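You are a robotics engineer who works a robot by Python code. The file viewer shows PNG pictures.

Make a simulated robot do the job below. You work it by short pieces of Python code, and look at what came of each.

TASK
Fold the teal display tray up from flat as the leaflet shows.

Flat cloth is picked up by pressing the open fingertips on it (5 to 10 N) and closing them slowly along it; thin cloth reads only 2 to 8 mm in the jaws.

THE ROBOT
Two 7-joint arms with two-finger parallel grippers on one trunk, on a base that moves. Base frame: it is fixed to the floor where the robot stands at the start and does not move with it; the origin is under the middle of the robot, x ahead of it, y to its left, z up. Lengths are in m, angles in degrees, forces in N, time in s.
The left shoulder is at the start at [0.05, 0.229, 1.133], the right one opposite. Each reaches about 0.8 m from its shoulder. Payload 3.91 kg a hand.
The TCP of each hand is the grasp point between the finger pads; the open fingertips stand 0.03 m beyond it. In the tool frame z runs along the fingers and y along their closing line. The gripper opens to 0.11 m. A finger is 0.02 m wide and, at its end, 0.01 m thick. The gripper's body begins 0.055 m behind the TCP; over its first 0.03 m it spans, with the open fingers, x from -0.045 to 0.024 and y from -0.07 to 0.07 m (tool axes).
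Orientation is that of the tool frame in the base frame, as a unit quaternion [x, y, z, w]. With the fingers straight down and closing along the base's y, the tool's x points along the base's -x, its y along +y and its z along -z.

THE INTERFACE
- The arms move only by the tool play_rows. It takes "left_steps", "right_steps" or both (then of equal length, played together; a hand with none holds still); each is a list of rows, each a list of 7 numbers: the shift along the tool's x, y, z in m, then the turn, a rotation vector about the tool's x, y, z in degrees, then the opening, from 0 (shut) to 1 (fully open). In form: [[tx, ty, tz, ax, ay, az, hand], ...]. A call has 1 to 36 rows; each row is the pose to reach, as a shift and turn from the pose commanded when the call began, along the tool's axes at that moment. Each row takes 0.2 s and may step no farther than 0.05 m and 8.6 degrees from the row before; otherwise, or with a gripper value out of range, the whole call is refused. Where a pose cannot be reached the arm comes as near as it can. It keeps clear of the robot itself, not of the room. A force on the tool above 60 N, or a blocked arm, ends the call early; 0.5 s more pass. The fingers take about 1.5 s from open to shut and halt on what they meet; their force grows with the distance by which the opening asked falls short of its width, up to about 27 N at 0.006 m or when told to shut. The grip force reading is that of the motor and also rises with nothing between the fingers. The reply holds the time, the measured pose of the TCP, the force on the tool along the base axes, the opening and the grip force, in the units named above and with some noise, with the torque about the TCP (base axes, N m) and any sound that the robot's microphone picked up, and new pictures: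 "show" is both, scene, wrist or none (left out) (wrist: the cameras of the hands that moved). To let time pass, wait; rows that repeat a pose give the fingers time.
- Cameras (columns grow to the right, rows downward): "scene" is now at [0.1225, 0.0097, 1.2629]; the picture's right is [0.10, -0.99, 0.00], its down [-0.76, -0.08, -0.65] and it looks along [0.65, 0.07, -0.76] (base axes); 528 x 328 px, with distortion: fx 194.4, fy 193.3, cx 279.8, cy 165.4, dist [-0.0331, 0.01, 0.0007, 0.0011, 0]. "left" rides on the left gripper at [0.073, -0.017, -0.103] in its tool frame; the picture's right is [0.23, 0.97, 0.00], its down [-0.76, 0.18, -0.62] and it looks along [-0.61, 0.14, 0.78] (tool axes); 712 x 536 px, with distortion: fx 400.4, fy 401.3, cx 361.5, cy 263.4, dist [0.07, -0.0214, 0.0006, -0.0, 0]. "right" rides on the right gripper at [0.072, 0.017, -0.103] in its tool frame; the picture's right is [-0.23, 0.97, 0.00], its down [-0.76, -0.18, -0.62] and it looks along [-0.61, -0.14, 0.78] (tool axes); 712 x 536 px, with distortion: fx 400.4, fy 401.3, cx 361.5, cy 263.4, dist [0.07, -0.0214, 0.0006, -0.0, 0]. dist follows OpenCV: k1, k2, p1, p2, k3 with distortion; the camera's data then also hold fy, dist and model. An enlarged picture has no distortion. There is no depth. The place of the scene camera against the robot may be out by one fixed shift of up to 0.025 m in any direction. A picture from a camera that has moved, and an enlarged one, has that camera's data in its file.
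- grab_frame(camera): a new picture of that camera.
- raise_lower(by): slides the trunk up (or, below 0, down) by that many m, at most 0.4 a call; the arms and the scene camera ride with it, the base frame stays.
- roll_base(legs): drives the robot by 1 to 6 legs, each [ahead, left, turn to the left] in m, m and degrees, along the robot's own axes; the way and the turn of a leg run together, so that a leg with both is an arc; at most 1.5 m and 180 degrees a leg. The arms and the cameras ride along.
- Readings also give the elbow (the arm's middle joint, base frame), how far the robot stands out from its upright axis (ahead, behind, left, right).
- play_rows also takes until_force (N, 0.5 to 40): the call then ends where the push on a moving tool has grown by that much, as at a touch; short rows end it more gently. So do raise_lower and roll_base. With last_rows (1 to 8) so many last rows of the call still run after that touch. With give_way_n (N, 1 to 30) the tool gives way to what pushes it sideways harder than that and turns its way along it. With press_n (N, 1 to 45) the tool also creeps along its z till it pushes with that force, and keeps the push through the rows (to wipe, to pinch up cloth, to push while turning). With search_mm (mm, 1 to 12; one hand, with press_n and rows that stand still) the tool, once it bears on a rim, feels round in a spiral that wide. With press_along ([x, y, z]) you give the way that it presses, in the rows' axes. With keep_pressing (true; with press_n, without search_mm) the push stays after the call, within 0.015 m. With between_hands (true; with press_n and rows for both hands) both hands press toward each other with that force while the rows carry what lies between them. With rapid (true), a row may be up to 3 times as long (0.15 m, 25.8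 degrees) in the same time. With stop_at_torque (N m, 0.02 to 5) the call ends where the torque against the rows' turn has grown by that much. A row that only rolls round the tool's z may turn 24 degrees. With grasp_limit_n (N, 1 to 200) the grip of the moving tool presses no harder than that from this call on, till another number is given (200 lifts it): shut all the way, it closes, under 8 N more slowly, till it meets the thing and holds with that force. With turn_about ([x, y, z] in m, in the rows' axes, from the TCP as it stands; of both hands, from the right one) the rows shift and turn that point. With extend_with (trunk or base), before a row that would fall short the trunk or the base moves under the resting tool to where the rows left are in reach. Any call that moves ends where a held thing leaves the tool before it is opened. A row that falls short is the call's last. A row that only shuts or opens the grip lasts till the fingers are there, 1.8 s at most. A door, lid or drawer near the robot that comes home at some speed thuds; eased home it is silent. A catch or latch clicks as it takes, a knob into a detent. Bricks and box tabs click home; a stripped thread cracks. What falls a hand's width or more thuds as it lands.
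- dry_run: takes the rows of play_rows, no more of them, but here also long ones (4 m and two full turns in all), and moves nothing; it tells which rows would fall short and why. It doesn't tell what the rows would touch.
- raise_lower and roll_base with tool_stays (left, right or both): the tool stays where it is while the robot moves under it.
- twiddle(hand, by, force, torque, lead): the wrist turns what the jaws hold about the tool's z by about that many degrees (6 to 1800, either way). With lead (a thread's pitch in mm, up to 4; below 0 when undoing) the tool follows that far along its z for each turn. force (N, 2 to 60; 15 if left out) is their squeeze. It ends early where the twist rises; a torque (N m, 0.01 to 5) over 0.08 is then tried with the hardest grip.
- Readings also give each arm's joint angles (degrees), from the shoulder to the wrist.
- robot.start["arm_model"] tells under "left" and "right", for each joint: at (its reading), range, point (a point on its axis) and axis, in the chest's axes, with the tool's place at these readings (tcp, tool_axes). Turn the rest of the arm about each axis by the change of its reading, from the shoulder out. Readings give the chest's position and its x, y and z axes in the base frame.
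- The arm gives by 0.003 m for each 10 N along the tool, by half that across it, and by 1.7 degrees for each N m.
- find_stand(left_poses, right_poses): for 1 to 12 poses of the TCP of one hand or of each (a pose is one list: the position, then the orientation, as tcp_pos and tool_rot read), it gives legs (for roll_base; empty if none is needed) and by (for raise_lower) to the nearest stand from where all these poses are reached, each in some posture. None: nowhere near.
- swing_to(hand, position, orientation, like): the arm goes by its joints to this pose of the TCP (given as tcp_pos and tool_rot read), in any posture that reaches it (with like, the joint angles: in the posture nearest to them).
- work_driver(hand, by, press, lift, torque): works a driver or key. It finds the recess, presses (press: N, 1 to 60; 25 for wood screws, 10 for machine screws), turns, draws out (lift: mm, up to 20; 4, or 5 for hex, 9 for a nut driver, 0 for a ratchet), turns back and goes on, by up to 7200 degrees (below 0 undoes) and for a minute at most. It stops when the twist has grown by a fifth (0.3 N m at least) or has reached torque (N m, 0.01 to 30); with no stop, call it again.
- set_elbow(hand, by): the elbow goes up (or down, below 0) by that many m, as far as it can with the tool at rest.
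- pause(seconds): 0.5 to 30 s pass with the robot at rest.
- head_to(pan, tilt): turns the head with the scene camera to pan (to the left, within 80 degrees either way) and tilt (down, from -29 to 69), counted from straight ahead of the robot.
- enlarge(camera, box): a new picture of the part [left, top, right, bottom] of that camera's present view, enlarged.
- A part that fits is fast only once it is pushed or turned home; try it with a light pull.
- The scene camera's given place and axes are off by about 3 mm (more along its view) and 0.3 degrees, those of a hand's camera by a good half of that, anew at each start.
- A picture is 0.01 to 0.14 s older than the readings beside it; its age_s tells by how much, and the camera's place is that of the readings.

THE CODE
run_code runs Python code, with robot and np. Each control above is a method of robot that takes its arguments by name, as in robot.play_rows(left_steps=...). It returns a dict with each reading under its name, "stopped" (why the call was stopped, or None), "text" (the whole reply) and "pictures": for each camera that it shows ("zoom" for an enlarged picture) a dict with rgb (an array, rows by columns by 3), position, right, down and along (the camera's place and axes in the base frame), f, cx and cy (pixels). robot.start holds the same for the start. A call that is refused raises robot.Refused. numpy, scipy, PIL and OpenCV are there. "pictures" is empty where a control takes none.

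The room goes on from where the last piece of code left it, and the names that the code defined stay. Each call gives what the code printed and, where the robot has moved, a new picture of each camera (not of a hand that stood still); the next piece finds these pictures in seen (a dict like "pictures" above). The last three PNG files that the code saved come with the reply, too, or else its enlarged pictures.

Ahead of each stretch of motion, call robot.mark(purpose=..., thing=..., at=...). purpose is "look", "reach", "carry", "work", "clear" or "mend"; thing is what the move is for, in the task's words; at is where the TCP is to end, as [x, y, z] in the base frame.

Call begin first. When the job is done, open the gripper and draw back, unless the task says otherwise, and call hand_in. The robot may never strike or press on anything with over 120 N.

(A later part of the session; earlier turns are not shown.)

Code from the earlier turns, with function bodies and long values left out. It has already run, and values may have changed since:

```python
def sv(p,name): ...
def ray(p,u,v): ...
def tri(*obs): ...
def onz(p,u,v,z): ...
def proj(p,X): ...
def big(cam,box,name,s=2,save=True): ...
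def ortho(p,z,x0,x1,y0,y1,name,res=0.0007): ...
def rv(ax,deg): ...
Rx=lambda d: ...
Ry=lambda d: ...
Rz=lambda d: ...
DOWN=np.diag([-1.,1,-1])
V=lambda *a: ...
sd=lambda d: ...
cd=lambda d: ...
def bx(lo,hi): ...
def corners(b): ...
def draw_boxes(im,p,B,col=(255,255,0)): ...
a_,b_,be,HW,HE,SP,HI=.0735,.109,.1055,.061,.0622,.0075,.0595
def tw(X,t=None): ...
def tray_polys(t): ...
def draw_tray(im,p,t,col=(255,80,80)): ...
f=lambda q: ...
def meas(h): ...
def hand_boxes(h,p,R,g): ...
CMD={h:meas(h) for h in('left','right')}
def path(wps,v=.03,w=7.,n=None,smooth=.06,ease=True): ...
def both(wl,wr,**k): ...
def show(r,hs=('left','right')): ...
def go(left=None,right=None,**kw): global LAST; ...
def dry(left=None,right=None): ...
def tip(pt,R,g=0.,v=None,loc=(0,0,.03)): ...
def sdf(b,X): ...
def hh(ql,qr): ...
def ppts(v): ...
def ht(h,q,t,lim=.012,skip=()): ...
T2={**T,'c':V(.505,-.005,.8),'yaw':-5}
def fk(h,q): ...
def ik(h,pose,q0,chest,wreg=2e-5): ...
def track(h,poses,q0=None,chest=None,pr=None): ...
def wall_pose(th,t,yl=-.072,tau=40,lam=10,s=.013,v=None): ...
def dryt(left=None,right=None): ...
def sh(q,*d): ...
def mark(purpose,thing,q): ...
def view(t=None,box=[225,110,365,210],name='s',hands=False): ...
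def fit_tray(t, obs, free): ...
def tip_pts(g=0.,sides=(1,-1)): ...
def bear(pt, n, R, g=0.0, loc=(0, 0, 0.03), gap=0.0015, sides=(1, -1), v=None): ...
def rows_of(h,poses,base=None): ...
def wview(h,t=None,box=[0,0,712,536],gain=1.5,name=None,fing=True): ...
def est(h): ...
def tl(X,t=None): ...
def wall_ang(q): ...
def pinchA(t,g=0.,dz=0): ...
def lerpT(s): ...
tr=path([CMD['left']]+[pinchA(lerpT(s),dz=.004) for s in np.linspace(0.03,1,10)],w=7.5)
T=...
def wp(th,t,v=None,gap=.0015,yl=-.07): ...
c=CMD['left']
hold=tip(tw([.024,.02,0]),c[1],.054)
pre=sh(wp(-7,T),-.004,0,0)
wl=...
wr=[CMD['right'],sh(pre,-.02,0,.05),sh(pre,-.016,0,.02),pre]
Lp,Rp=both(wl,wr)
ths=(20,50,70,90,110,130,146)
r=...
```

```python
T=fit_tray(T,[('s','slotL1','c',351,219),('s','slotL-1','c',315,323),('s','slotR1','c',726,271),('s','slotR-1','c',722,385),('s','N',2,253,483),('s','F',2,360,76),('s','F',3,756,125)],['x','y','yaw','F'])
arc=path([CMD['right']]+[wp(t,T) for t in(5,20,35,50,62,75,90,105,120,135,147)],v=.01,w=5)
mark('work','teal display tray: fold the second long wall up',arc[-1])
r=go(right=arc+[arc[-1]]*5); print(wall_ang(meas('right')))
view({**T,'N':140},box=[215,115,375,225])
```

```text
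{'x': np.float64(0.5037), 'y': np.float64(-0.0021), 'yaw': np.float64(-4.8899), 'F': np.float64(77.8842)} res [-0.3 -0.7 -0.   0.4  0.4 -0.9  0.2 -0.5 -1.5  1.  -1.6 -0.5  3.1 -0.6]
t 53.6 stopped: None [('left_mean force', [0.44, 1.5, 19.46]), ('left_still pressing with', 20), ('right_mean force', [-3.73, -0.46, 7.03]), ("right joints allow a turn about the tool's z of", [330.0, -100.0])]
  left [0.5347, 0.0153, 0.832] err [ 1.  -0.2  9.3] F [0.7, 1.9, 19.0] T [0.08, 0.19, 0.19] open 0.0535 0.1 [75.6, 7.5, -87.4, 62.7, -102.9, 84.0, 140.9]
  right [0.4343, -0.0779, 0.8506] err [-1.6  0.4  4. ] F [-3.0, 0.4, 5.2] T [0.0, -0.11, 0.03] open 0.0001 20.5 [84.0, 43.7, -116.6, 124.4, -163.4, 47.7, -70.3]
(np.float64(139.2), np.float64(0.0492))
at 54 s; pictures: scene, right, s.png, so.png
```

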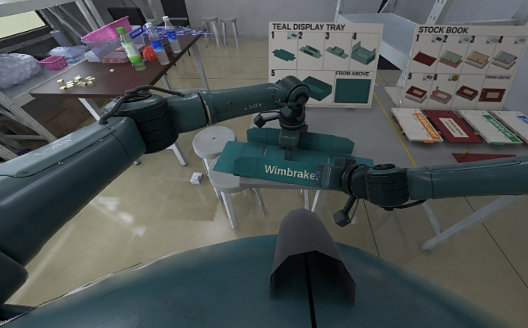

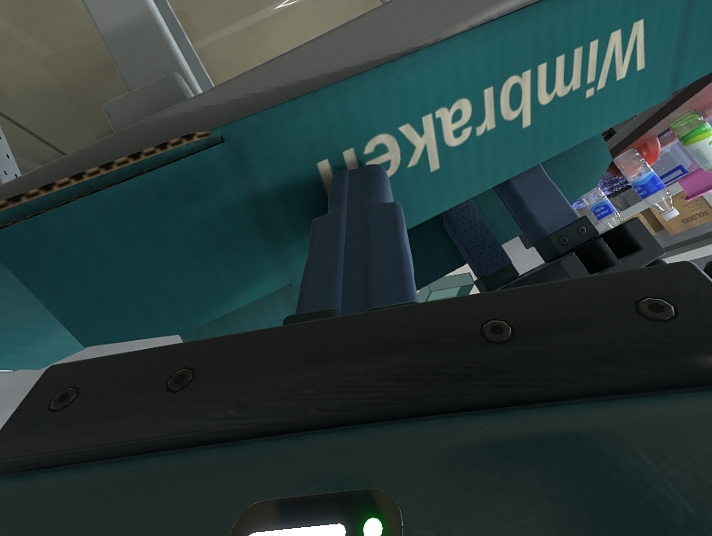

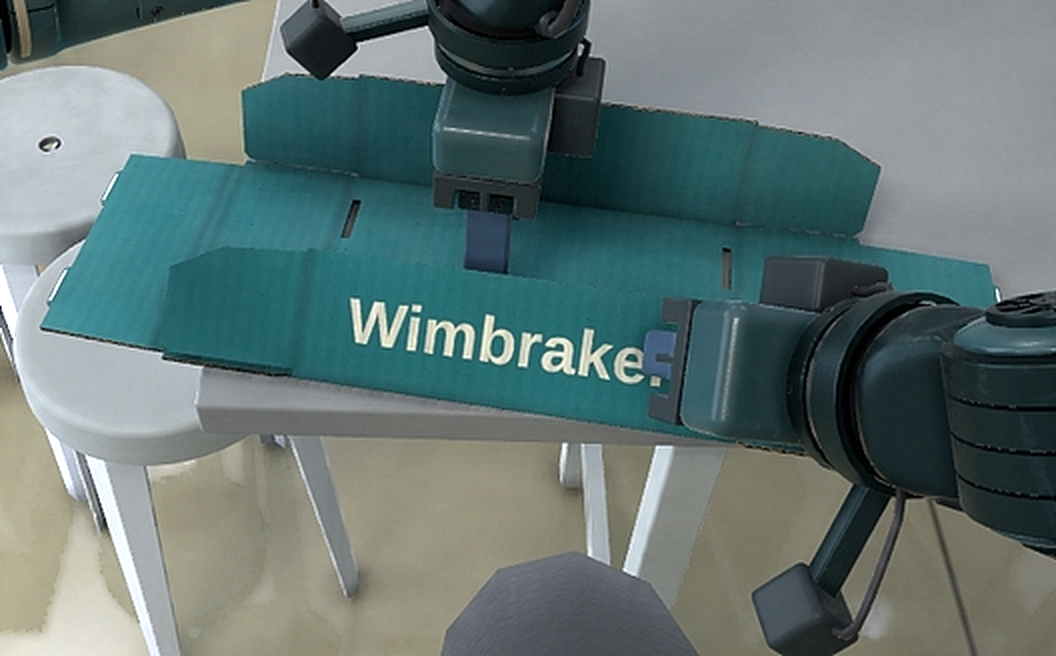

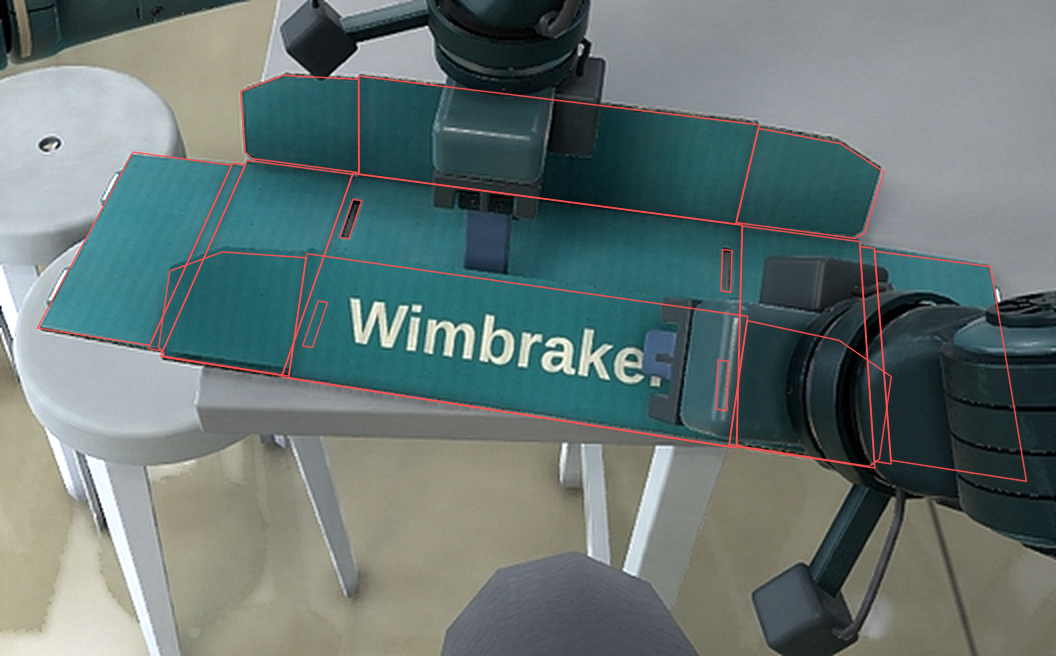

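```python
def ear_pose(w,s,phi,t,gap=.0015,u=.05,v=.019,tau=0,lam=24,sp=None):
    sx=-1 if w=='N' else 1; sy=1 if s=='L' else -1; th=np.interp(phi,[0,30,60,90,140],[80,86,84,78,74])
    e=V(sx*cd(th),0,sd(th)); n=V(-sx*sd(th),0,cd(th)); y=V(0,sy,0)
    d=y*cd(phi)+n*sd(phi); m=-y*sd(phi)+n*cd(phi)
    R=Rz(t['yaw'])@Ry(-tau)@Rx(-sy*lam)@DOWN
    return bear(tw(V(sx*a_,sy*be,-.0013)+u*d+v*e,t),Rz(t['yaw'])@m,R,gap=gap,v=sp)
def free(x,y,z,t,s='R',tau=0,lam=24,v=None,g=0):
    sy=1 if s=='L' else -1
    return tip(tw([x,y,z],t),Rz(t['yaw'])@Ry(-tau)@Rx(-sy*lam)@DOWN,g,v)
T['N']=77; T['F']=78
PH=(0,20,40,60,80,100,120,138)
w1=[CMD['right'],sh(wp(120,T),-.001,0,.002)+(.012,),free(-.079,-.075,.044,T,tau=36,lam=24,v=.012),free(-.102,-.10,.036,T,tau=24,v=.018),free(-.103,-.146,.024,T,tau=12,v=.018)]
w2=[ear_pose('N','R',p,T,tau=np.interp(p,[0,80],[10,0]),sp=.011) for p in PH]
P1=path(w1+w2)
for q in P1: print(tl(q[0]+q[1][:,2]*.03),hh(CMD['left'],q)[0],ht('right',q,T))
for p in PH: print(p,ht('right',ear_pose('N','R',p,T),{**T,'N':np.interp(p,[0,30,60,90,140],[80,86,84,78,74]),'NR':p}))
print(len(P1),dryt(right=P1))
```

```text
[-0.0476 -0.0667  0.0271] 0.0494 [('N', 'fin+1', -0.4), ('NR', 'fin-1', 0.5)]
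[-0.0547 -0.067   0.0334] 0.0479 [('N', 'fin-1', -1.8), ('NR', 'fin-1', 6.6)]
[-0.0642 -0.0688  0.0391] 0.0493 [('N', 'fin-1', -5.0), ('NR', 'fin-1', 10.2)]
[-0.0753 -0.0731  0.0437] 0.0562 [('N', 'tip-1', -4.8), ('NR', 'fin-1', 8.7)]
[-0.0898 -0.0829  0.0416] 0.0725 [('N', 'tip-1', -1.2), ('NR', 'fin-1', 3.4)]
[-0.1019 -0.0991  0.0363] 0.089 [('N', 'tip-1', 9.1), ('NR', 'tip-1', 8.9)]
[-0.1023 -0.1174  0.0319] 0.0935 [('N', 'tip+1', 11.8), ('NR', 'tip-1', 10.6)]
[-0.1025 -0.137   0.0272] 0.1031 []
[-0.1022 -0.1484  0.0225] 0.1093 []
[-0.0935 -0.1539  0.0169] 0.1102 [('NR', 'fin+1', 4.3)]
[-0.0836 -0.1562  0.0158] 0.1094 [('NR', 'fin+1', -5.7)]
[-0.0732 -0.1569  0.0177] 0.1085 [('NR', 'tip-1', -5.0)]
[-0.063  -0.1555  0.0187] 0.1068 [('NR', 'tip-1', 4.0)]
[-0.0532 -0.1523  0.0194] 0.1036 []
[-0.0443 -0.1469  0.0204] 0.0982 []
[-0.0372 -0.1395  0.0219] 0.0908 []
[-0.0318 -0.1302  0.0242] 0.0816 []
[-0.0292 -0.1201  0.0264] 0.0717 []
[-0.028  -0.1091  0.0282] 0.0611 []
[-0.0292 -0.0982  0.029 ] 0.0506 []
[-0.0316 -0.0877  0.0292] 0.0404 []
[-0.0356 -0.0798  0.0288] 0.0328 []
[-0.0382 -0.0761  0.0285] 0.0292 []
0 [('NR', 'fin+1', -3.1)]
20 [('NR', 'fin+1', 0.7)]
40 [('NR', 'tip+1', 0.5)]
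60 [('NR', 'tip+1', 0.1)]
80 [('NR', 'tip+1', -0.1)]
100 [('NR', 'tip+1', -0.6)]
120 [('NR', 'tip+1', -0.4)]
138 [('NR', 'tip+1', -0.6)]
23 every row is in reach
at 54 s; pictures: scene
```

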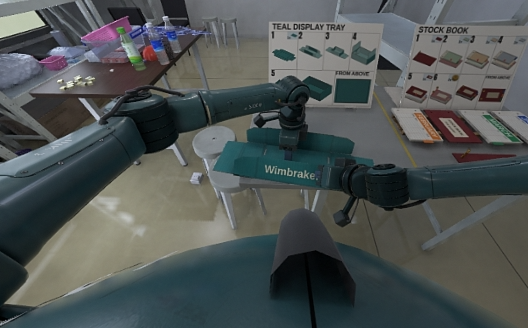

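```python
mark('work','teal display tray: fold the near right ear in',P1[-1])
r=go(right=P1+[P1[-1]]*3)
view({**T,'N':74,'NR':138},box=[250,125,375,205])
```

```text
t 59.7 stopped: None [('left_mean force', [-0.98, 1.66, 19.95]), ('left_still pressing with', 20), ('right_mean force', [0.33, -0.46, 0.99]), ("right joints allow a turn about the tool's z of", [310.0, -50.0])]
  left [0.5348, 0.0152, 0.832] err [ 1.1 -0.3  9.3] F [-0.8, 2.7, 19.2] T [0.08, 0.18, 0.13] open 0.0535 0.1 [75.9, 7.6, -87.7, 62.9, -102.6, 83.9, 141.0]
  right [0.4591, -0.0883, 0.859] err [ 1.  -1.5  0.1] F [-1.0, 0.8, -0.1] T [0.03, 0.01, -0.01] open 0.0001 21.5 [95.2, 36.8, -115.4, 100.5, -77.5, 46.1, -119.1]
at 60 s; pictures: scene, right, s.png, so.png
```

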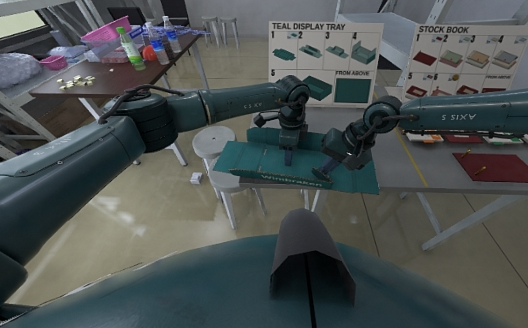

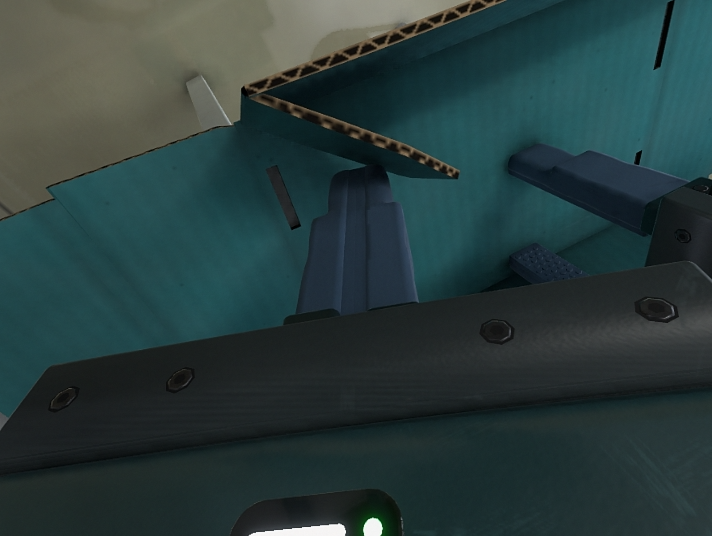

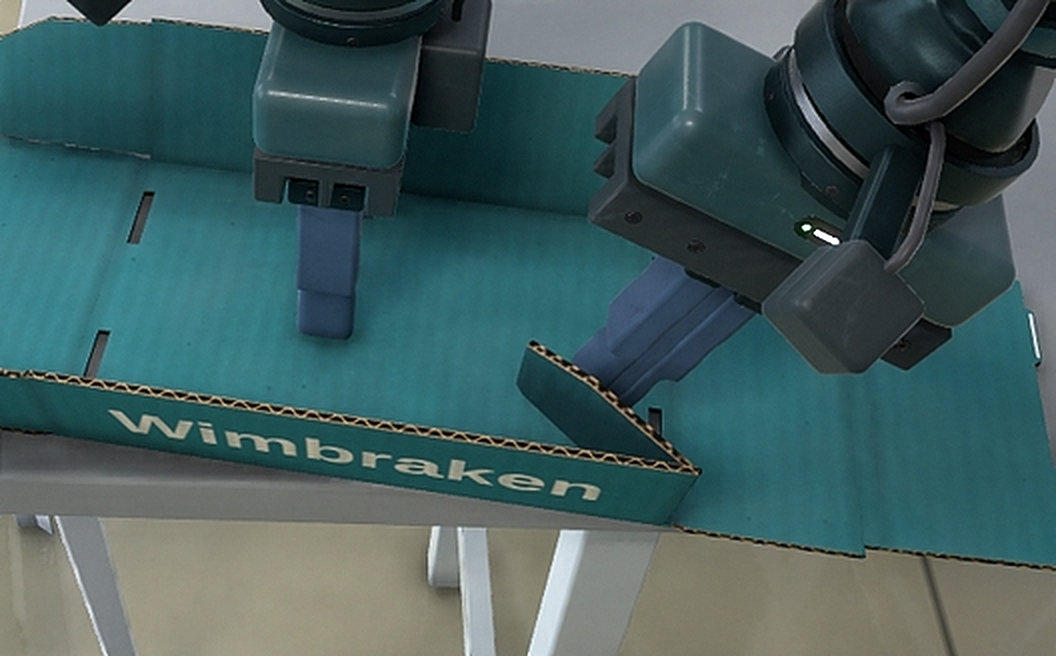

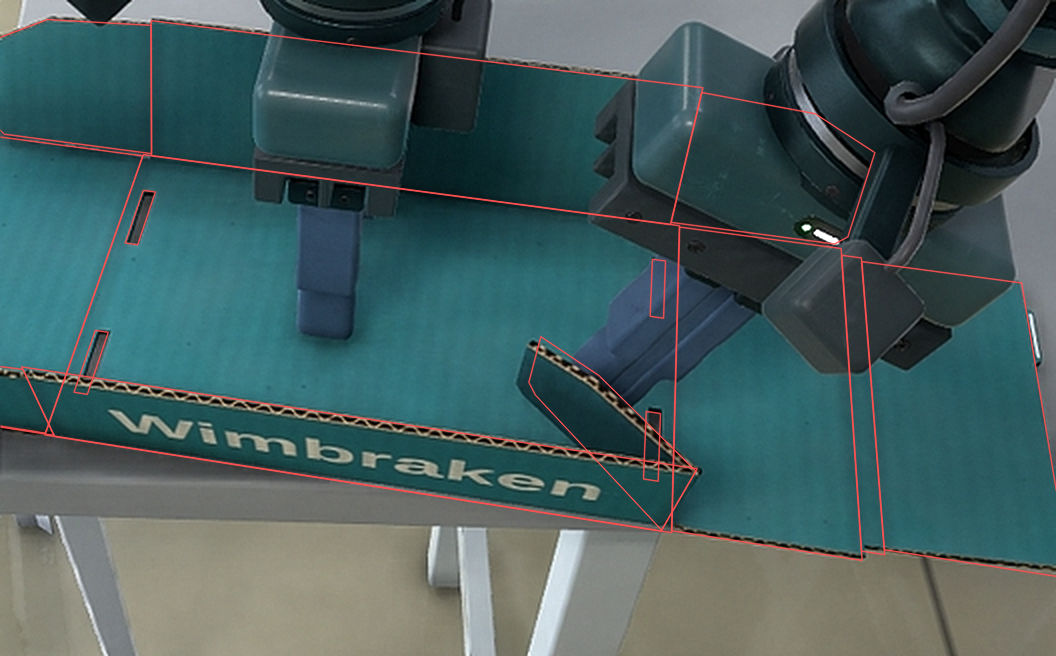

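```python
w=[CMD['right']]+[ear_pose('N','R',p,T,sp=.014) for p in(115,90,65)]+[free(-.025,-.168,.024,T,v=.02),free(.03,-.192,.024,T),free(.085,-.196,.022,T),free(.109,-.180,.02,T,v=.018),free(.108,-.160,.019,T,v=.018)]
P2=path(w,v=.028)
for q in P2: print(tl(q[0]+q[1][:,2]*.03),ht('right',q,{**T,'NR':72}))
print(dryt(right=P2))
mark('reach','teal display tray: far right ear',P2[-1])
r=go(right=P2)
view({**T,'N':76,'NR':75},box=[250,125,375,205])
```

```text
[-0.0346 -0.0814  0.0289] [('NR', 'fin-1', 6.3)]
[-0.03   -0.092   0.0292] [('NR', 'fin-1', -0.7)]
[-0.0289 -0.1054  0.0286] [('NR', 'fin-1', -6.7)]
[-0.0293 -0.1185  0.0267] [('NR', 'fin+1', -7.0)]
[-0.0349 -0.1308  0.0232] [('NR', 'tip+1', -0.4)]
[-0.0341 -0.1464  0.0228] []
[-0.0265 -0.1655  0.024 ] []
[-0.0093 -0.1797  0.024 ] []
[ 0.0199 -0.1899  0.024 ] []
[ 0.0478 -0.1944  0.0237] []
[ 0.0762 -0.1963  0.0225] []
[ 0.0969 -0.1924  0.0213] []
[ 0.109  -0.1806  0.0201] []
[ 0.1086 -0.1681  0.0193] []
[ 0.108 -0.16   0.019] []
every row is in reach
t 63.1 stopped: None [('left_still pressing with', 20), ("right joints allow a turn about the tool's z of", [340.0, -10.0])]
  left [0.5348, 0.0152, 0.832] err [ 1.1 -0.3  9.3] F [-1.1, 3.0, 20.5] T [0.05, 0.17, 0.1] open 0.0535 0.0 [76.0, 7.6, -87.6, 63.0, -102.5, 84.0, 140.9]
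  right [0.5942, -0.1849, 0.8478] err [-2.5 -2.1 -1.6] F [0.3, -0.6, -0.8] T [0.01, 0.0, 0.02] open 0.0001 21.0 [87.2, 30.9, -108.3, 58.5, -58.6, 61.2, -157.5]
at 63 s; pictures: scene, right, s.png, so.png
```

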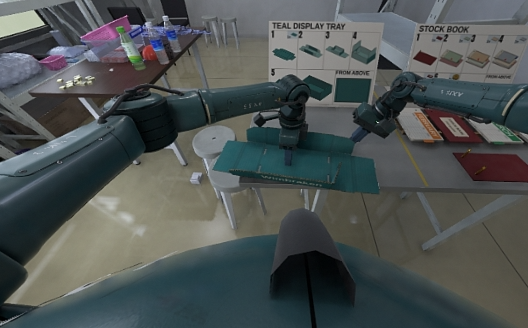

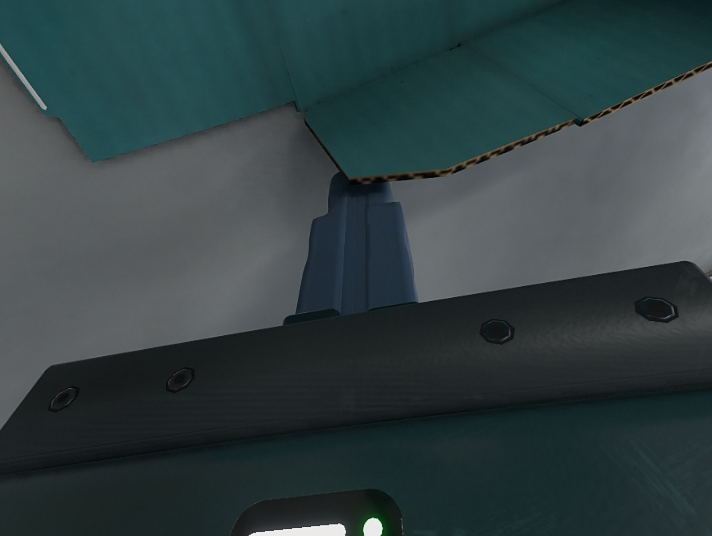

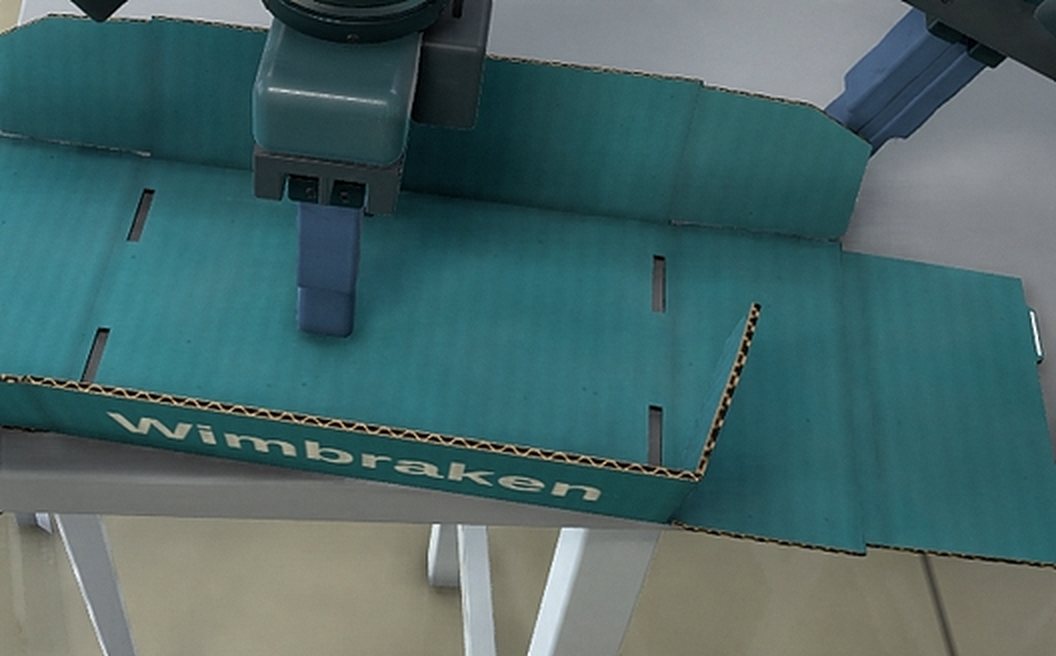

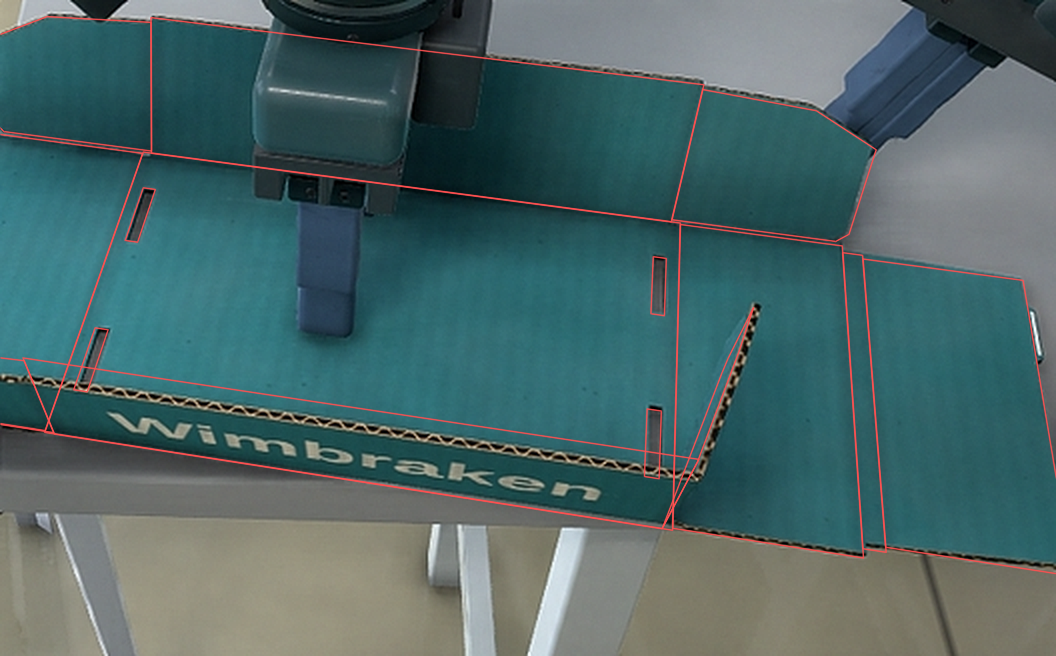

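```python
T['N']=71; T['NR']=75
P3=path([CMD['right']]+[ear_pose('F','R',p,T,sp=.011) for p in(0,20,40,60,80,100,120,140)])
print(min(hh(CMD['left'],q) for q in P3),dryt(right=P3),[ht('right',q,T,skip=['FR','F']) for q in P3])
mark('work','teal display tray: fold the far right ear in',P3[-1])
r=go(right=P3+[P3[-1]]*3)
view({**T,'F':74,'FR':140},box=[250,125,375,205])
```

```text
(0.0276, 'body', 'body') every row is in reach [[], [], [('R', 'tip-1', 11.7)], [], [], [], [], [], [], [], [], [], [], [], []]
t 66.8 stopped: None [('left_mean force', [-0.79, 1.13, 19.64]), ('left_still pressing with', 20), ('right_mean force', [0.21, -0.78, 0.48]), ("right joints allow a turn about the tool's z of", [330.0, -40.0])]
  left [0.5348, 0.0152, 0.832] err [ 1.1 -0.3  9.3] F [-0.7, 1.6, 19.8] T [0.1, 0.19, 0.09] open 0.0535 0.0 [75.7, 7.5, -87.8, 62.7, -102.7, 83.8, 140.8]
  right [0.5347, -0.0935, 0.8585] err [-0.8 -1.6 -0.2] F [-0.5, -1.0, 0.1] T [0.02, -0.03, 0.03] open 0.0001 21.1 [91.4, 29.9, -111.7, 79.7, -67.1, 51.8, -135.1]
at 67 s; pictures: scene, right, s.png, so.png
```

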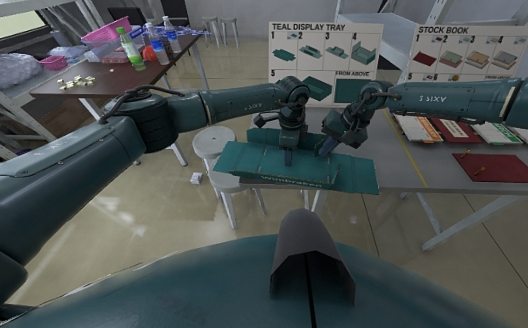

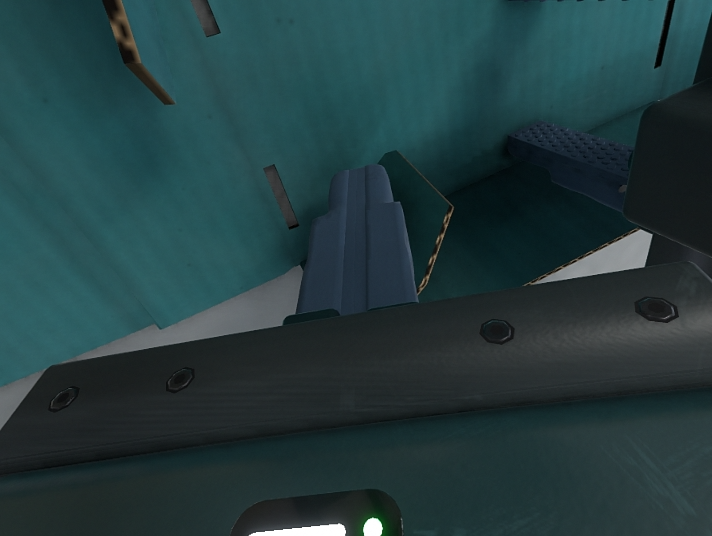

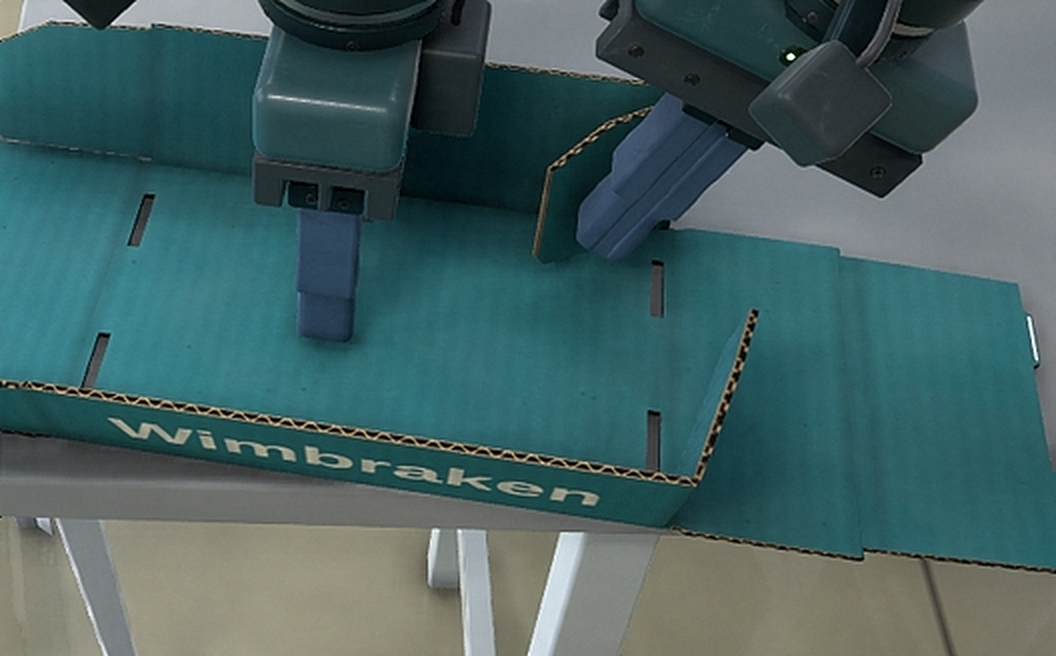

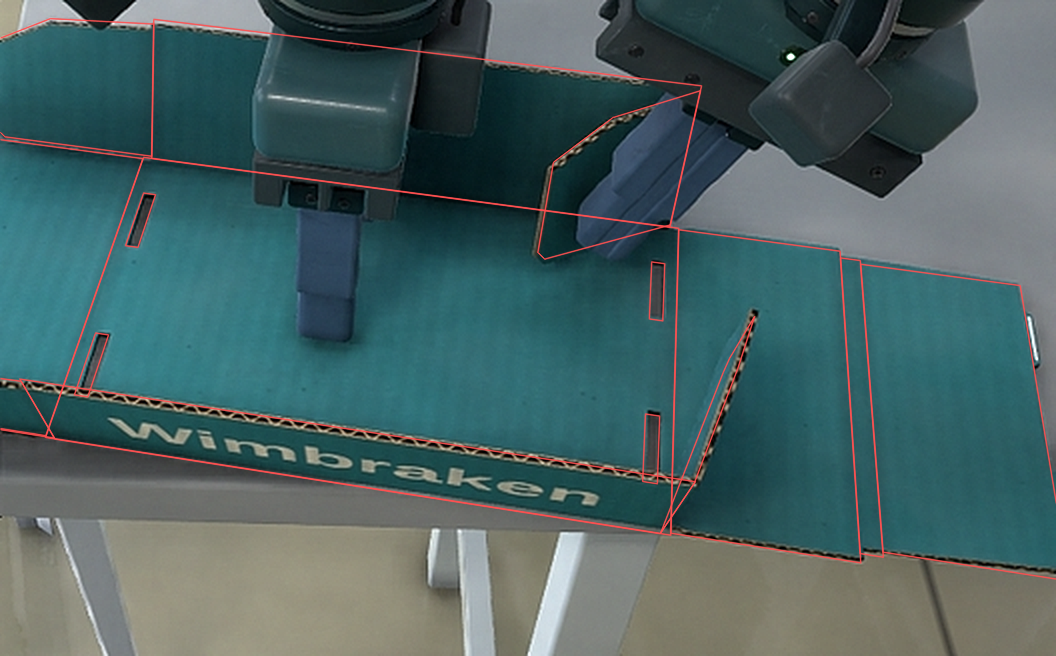

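```python
def ori(t,s,tau=0,lam=0):
    return Rz(t['yaw'])@Ry(-tau)@(Rx(-lam)@Rz(180) if s=='L' else Rx(lam))@DOWN
def ear_pose(w,s,phi,t,gap=.0015,u=.05,v=.019,tau=0,lam=24,sp=None):
    sx=-1 if w=='N' else 1; sy=1 if s=='L' else -1; th=np.interp(phi,[0,30,60,90,140],[78,85,83,78,74])
    e=V(sx*cd(th),0,sd(th)); n=V(-sx*sd(th),0,cd(th)); y=V(0,sy,0)
    d=y*cd(phi)+n*sd(phi); m=-y*sd(phi)+n*cd(phi)
    return bear(tw(V(sx*a_,sy*be,-.0013)+u*d+v*e,t),Rz(t['yaw'])@m,ori(t,s,tau,lam),gap=gap,v=sp)
def free(x,y,z,t,s='R',tau=0,lam=24,v=None,g=0): return tip(tw([x,y,z],t),ori(t,s,tau,lam),g,v)
T['F']=73; T['FR']=74
CMD['left']=(est('left'),)+CMD['left'][1:]; c=CMD['left']
holdR=free(0.004,-.044,0,T,lam=0,g=.05)
wr=[CMD['right']]+[ear_pose('F','R',p,T,sp=.014) for p in(115,90)]+[free(.028,-.145,.036,T,v=.015),free(.018,-.15,.075,T,lam=18,v=.025),free(.01,-.115,.092,T,lam=11,g=.015,v=.025),free(.004,-.06,.085,T,lam=3,g=.04,v=.025),free(.004,-.045,.05,T,lam=0,g=.05,v=.025),sh(holdR,0,0,.004)+(.02,)]
Lo=lambda r,lam:Rz(T['yaw'])@Rx(-lam)@Rz(r)@DOWN
wl=[c,(c[0]+V(0,0,.03),c[1],.05,.015),tip(tw([.026,.035,.075]),Lo(255,3),.03),tip(tw([.06,.10,.095]),Lo(222,12),0),tip(tw([.11,.152,.078]),Lo(195,20),0),free(.114,.16,.04,T,'L'),free(.109,.16,.019,T,'L',v=.018)]
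Lp=[c]*4+path(wl,w=7.5); Rp=path(wr,n=len(Lp)); print(len(Lp),len(path(wr)))
for a,b in zip(Lp,Rp): print(tl(a[0]),hh(a,b)[0],ht('left',a,T),ht('right',b,T))
print(dryt(Lp,Rp))
rest=[ear_pose('F','L',p,T) for p in(0,70,140,70)]+[free(-.1,.19,.02,T,'L')]+[ear_pose('N','L',p,T) for p in(0,70,140)]
print(dryt(Lp+rest,Rp+[holdR]*8),[hh(q,holdR) for q in rest])
```

```text
22 17
[0.0297 0.0195 0.0191] 0.0312 [('floor', 'tip-1', -4.7), ('F', 'fin+1', 6.4)] [('FR', 'fin-1', 7.4)]
[0.0297 0.0195 0.0191] 0.0385 [('floor', 'tip-1', -4.7), ('F', 'fin+1', 6.4)] [('FR', 'fin-1', 2.3)]
[0.0297 0.0195 0.0191] 0.0475 [('floor', 'tip-1', -4.7), ('F', 'fin+1', 6.4)] [('FR', 'fin-1', -4.0)]
[0.0297 0.0195 0.0191] 0.057 [('floor', 'tip-1', -4.7), ('F', 'fin+1', 6.4)] [('FR', 'fin-1', -6.2)]
[0.0297 0.0195 0.0235] 0.0666 [('floor', 'tip-1', -5.0), ('F', 'tip+1', 7.2)] [('FR', 'fin+1', -6.9)]
[0.0297 0.0195 0.0351] 0.0792 [('floor', 'tip+1', 5.1), ('F', 'tip+1', 9.2)] [('FR', 'tip+1', -2.2)]
[0.0296 0.0197 0.053 ] 0.0906 [] [('FR', 'tip+1', 7.5)]
[0.0278 0.0265 0.0836] 0.0957 [] []
[0.026  0.037  0.1053] 0.0986 [] []
[0.0279 0.0487 0.1122] 0.1039 [] []
[0.034  0.0631 0.1177] 0.104 [] []
[0.0427 0.0788 0.1216] 0.095 [] []
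[0.0525 0.0947 0.1238] 0.0895 [] []
[0.0623 0.1095 0.1243] 0.0839 [] []
[0.076  0.1256 0.1222] 0.0826 [] []
[0.0918 0.1419 0.1178] 0.0885 [] []
[0.105  0.1555 0.1116] 0.0962 [] []
[0.1108 0.1639 0.1036] 0.1015 [] []
[0.1131 0.1696 0.086 ] 0.1107 [] []
[0.114  0.1722 0.0662] 0.118 [] []
[0.1113 0.1724 0.0529] 0.1176 [] [('floor', 'tip+1', 9.4)]
[0.109  0.1722 0.0464] 0.1171 [('FL', 'fin+1', 10.6)] [('floor', 'tip+1', 4.0)]
every row is in reach
every row is in reach [(0.1116, 'body', 'body'), (0.0895, 'body', 'body'), (0.0308, 'body', 'body'), (0.0895, 'body', 'body'), (0.1565, 'body', 'body'), (0.1207, 'body', 'body'), (0.0895, 'body', 'body'), (0.0308, 'body', 'body')]
at 67 s; pictures: scene
```

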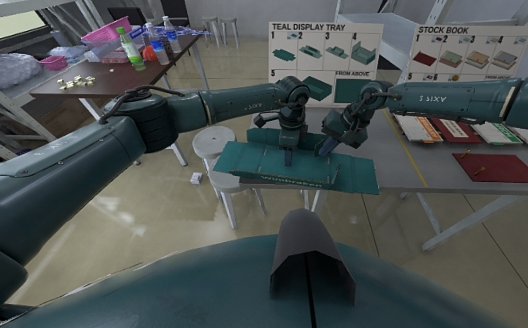

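```python
wl[-1]=free(.112,.16,.022,T,'L',v=.018); Lp=[c]*4+path(wl,w=7.5); Rp=path(wr,n=len(Lp))
mark('reach','teal display tray: its floor and far left ear',Lp[-1])
r=go(Lp,Rp)
def sync(h): CMD[h]=(meas(h)[0],)+CMD[h][1:]
if not r['stopped']:
    sync('left')
    mark('work','teal display tray: hold its floor down',holdR)
    r=go(right=[CMD['right']]*4,press_n=15,keep_pressing=True)
view(T,box=[225,115,375,210])
```

```text
t 72.0 stopped: None [("left joints allow a turn about the tool's z of", [180.0, -160.0]), ("right joints allow a turn about the tool's z of", [290.0, -60.0])]
  left [0.6282, 0.1585, 0.8523] err [-1.8 -1.5 -0.1] F [-0.5, -0.3, -0.3] T [0.03, 0.0, 0.01] open 0.0 19.0 [74.7, 16.6, -73.0, 33.7, -84.5, 80.9, 7.8]
  right [0.5038, -0.0482, 0.8369] err [-0.2 -2.  -0.1] F [0.2, 0.0, -0.4] T [0.0, 0.02, 0.0] open 0.0492 0.0 [96.1, 11.4, -120.3, 77.2, -76.6, 64.1, -113.9]
t 73.0 stopped: None [('left_mean force', [0.04, 0.32, 0.14]), ('right_mean force', [-2.27, -2.41, 11.19]), ('right_still pressing with', 15), ("right joints allow a turn about the tool's z of", [290.0, -50.0])]
  left [0.6275, 0.1587, 0.8524] err [-0.7  0.2  0.1] F [0.1, 0.3, 0.5] T [0.02, 0.02, 0.02] open 0.0 19.2 [74.6, 16.5, -73.0, 33.6, -84.5, 80.8, 7.7]
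  right [0.5044, -0.0474, 0.8328] err [-1.  -0.7  8.1] F [-5.1, -3.7, 16.2] T [0.21, 0.06, 0.02] open 0.0485 0.1 [95.5, 11.5, -120.2, 76.8, -76.9, 63.6, -114.1]
at 73 s; pictures: scene, right, left, s.png, so.png
```

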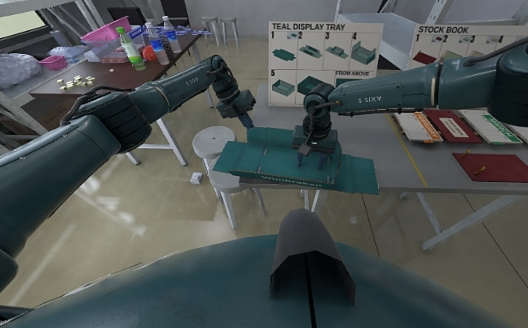

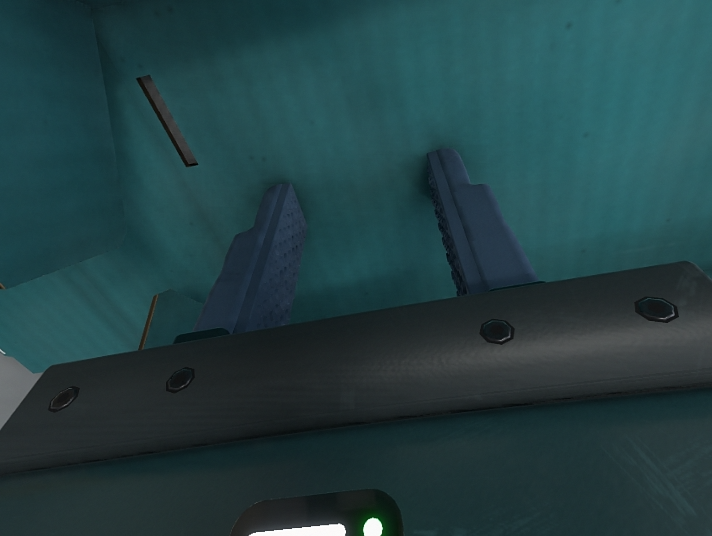

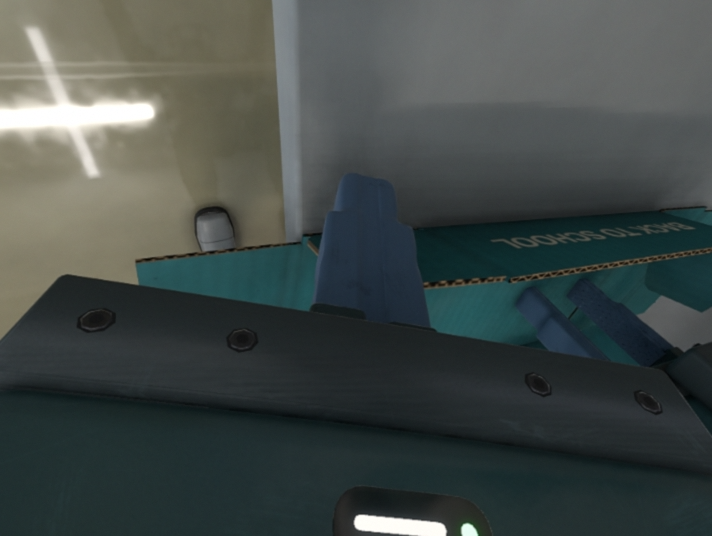

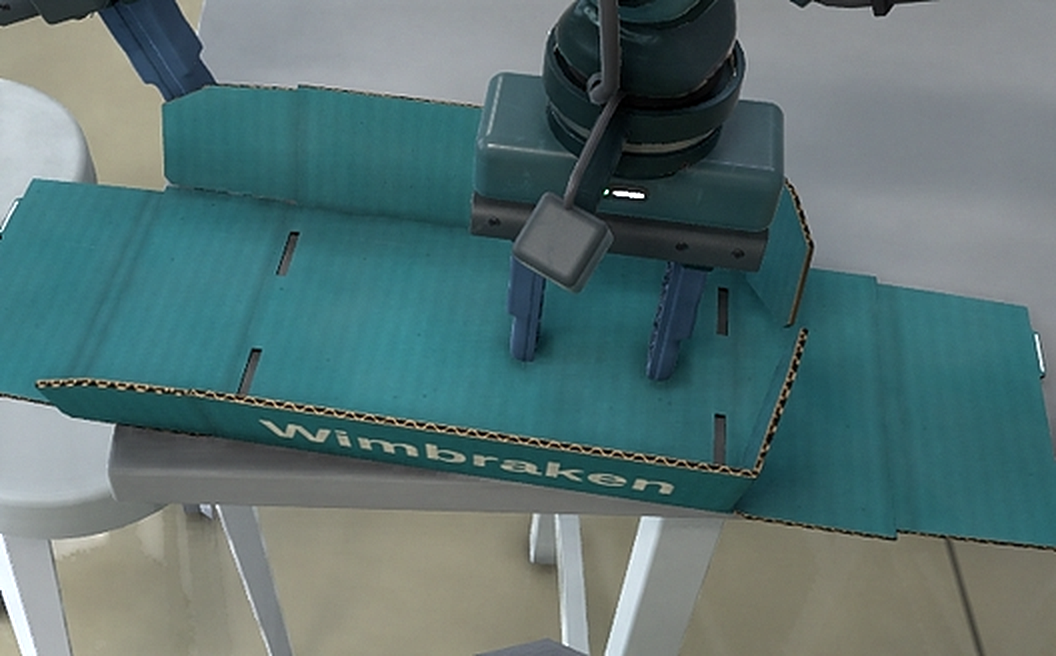

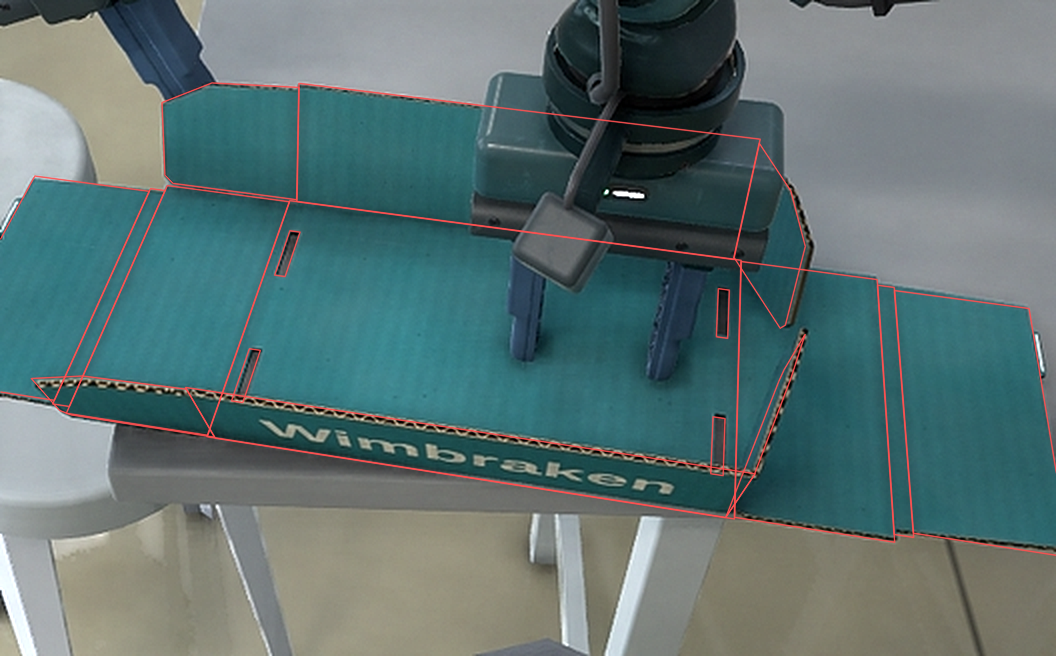

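```python
P4=path([CMD['left']]+[ear_pose('F','L',p,T,sp=.011) for p in(0,20,40,60,80,100,120,140)])
w=[P4[-1]]+[ear_pose('F','L',p,T,sp=.014) for p in(115,90,65)]+[free(.025,.168,.024,T,'L',v=.02),free(-.03,.192,.024,T,'L'),free(-.085,.196,.022,T,'L'),free(-.110,.180,.02,T,'L',v=.018),free(-.107,.162,.019,T,'L',v=.018)]+[ear_pose('N','L',p,T,sp=.011) for p in(0,20,40,60,80,100,120,140)]
P5=path(w,v=.028); print(len(P4),len(P5),dryt(left=P4[::3]+P5))
print([ht('left',q,{**T,'FL':74}) for q in P5[6:16]])
mark('work','teal display tray: fold the far left ear in',P4[-1])
r=go(left=P4+[P4[-1]]*2)
if not r['stopped']:
    mark('work','teal display tray: fold the near left ear in',P5[-1])
    r=go(left=P5+[P5[-1]]*2)
view({**T,'FL':74,'NL':140},box=[225,115,375,210])
```

```text
16 29 every row is in reach
[[], [], [], [], [], [], [], [('NL', 'fin+1', 9.2)], [('NL', 'fin+1', 2.6)], [('NL', 'fin+1', -6.9)]]
t 77.5 stopped: None [('left_mean force', [-0.25, 0.24, 0.61]), ('right_mean force', [-3.36, -3.34, 15.42]), ('right_still pressing with', 15), ("left joints allow a turn about the tool's z of", [200.0, -130.0])]
  left [0.5477, 0.0826, 0.8594] err [-2.6  1.5  0.7] F [-0.2, 1.1, 0.9] T [0.03, 0.01, -0.03] open 0.0 19.0 [70.3, 26.1, -75.2, 70.7, -88.9, 75.2, 34.7]
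  right [0.5045, -0.0474, 0.8328] err [-0.9 -0.7  8.1] F [-3.2, -2.7, 14.9] T [0.17, 0.07, 0.08] open 0.0485 0.1 [95.5, 11.5, -120.1, 76.8, -76.9, 63.6, -114.1]
t 83.9 stopped: None [('left_mean force', [0.73, 1.03, 0.28]), ('right_mean force', [-2.93, -2.94, 15.56]), ('right_still pressing with', 15), ("left joints allow a turn about the tool's z of", [220.0, -120.0])]
  left [0.4705, 0.0883, 0.8584] err [-1.5  0.5 -0.3] F [0.8, -0.3, 1.0] T [-0.02, -0.01, -0.01] open 0.0 19.0 [65.3, 36.8, -74.4, 94.2, -93.4, 73.5, 47.3]
  right [0.5047, -0.0472, 0.8328] err [-0.7 -0.5  8.1] F [-2.8, -2.6, 15.3] T [0.19, 0.01, 0.02] open 0.0485 0.0 [95.5, 11.5, -120.1, 76.8, -76.9, 63.6, -114.1]
at 84 s; pictures: scene, left, s.png, so.png
```

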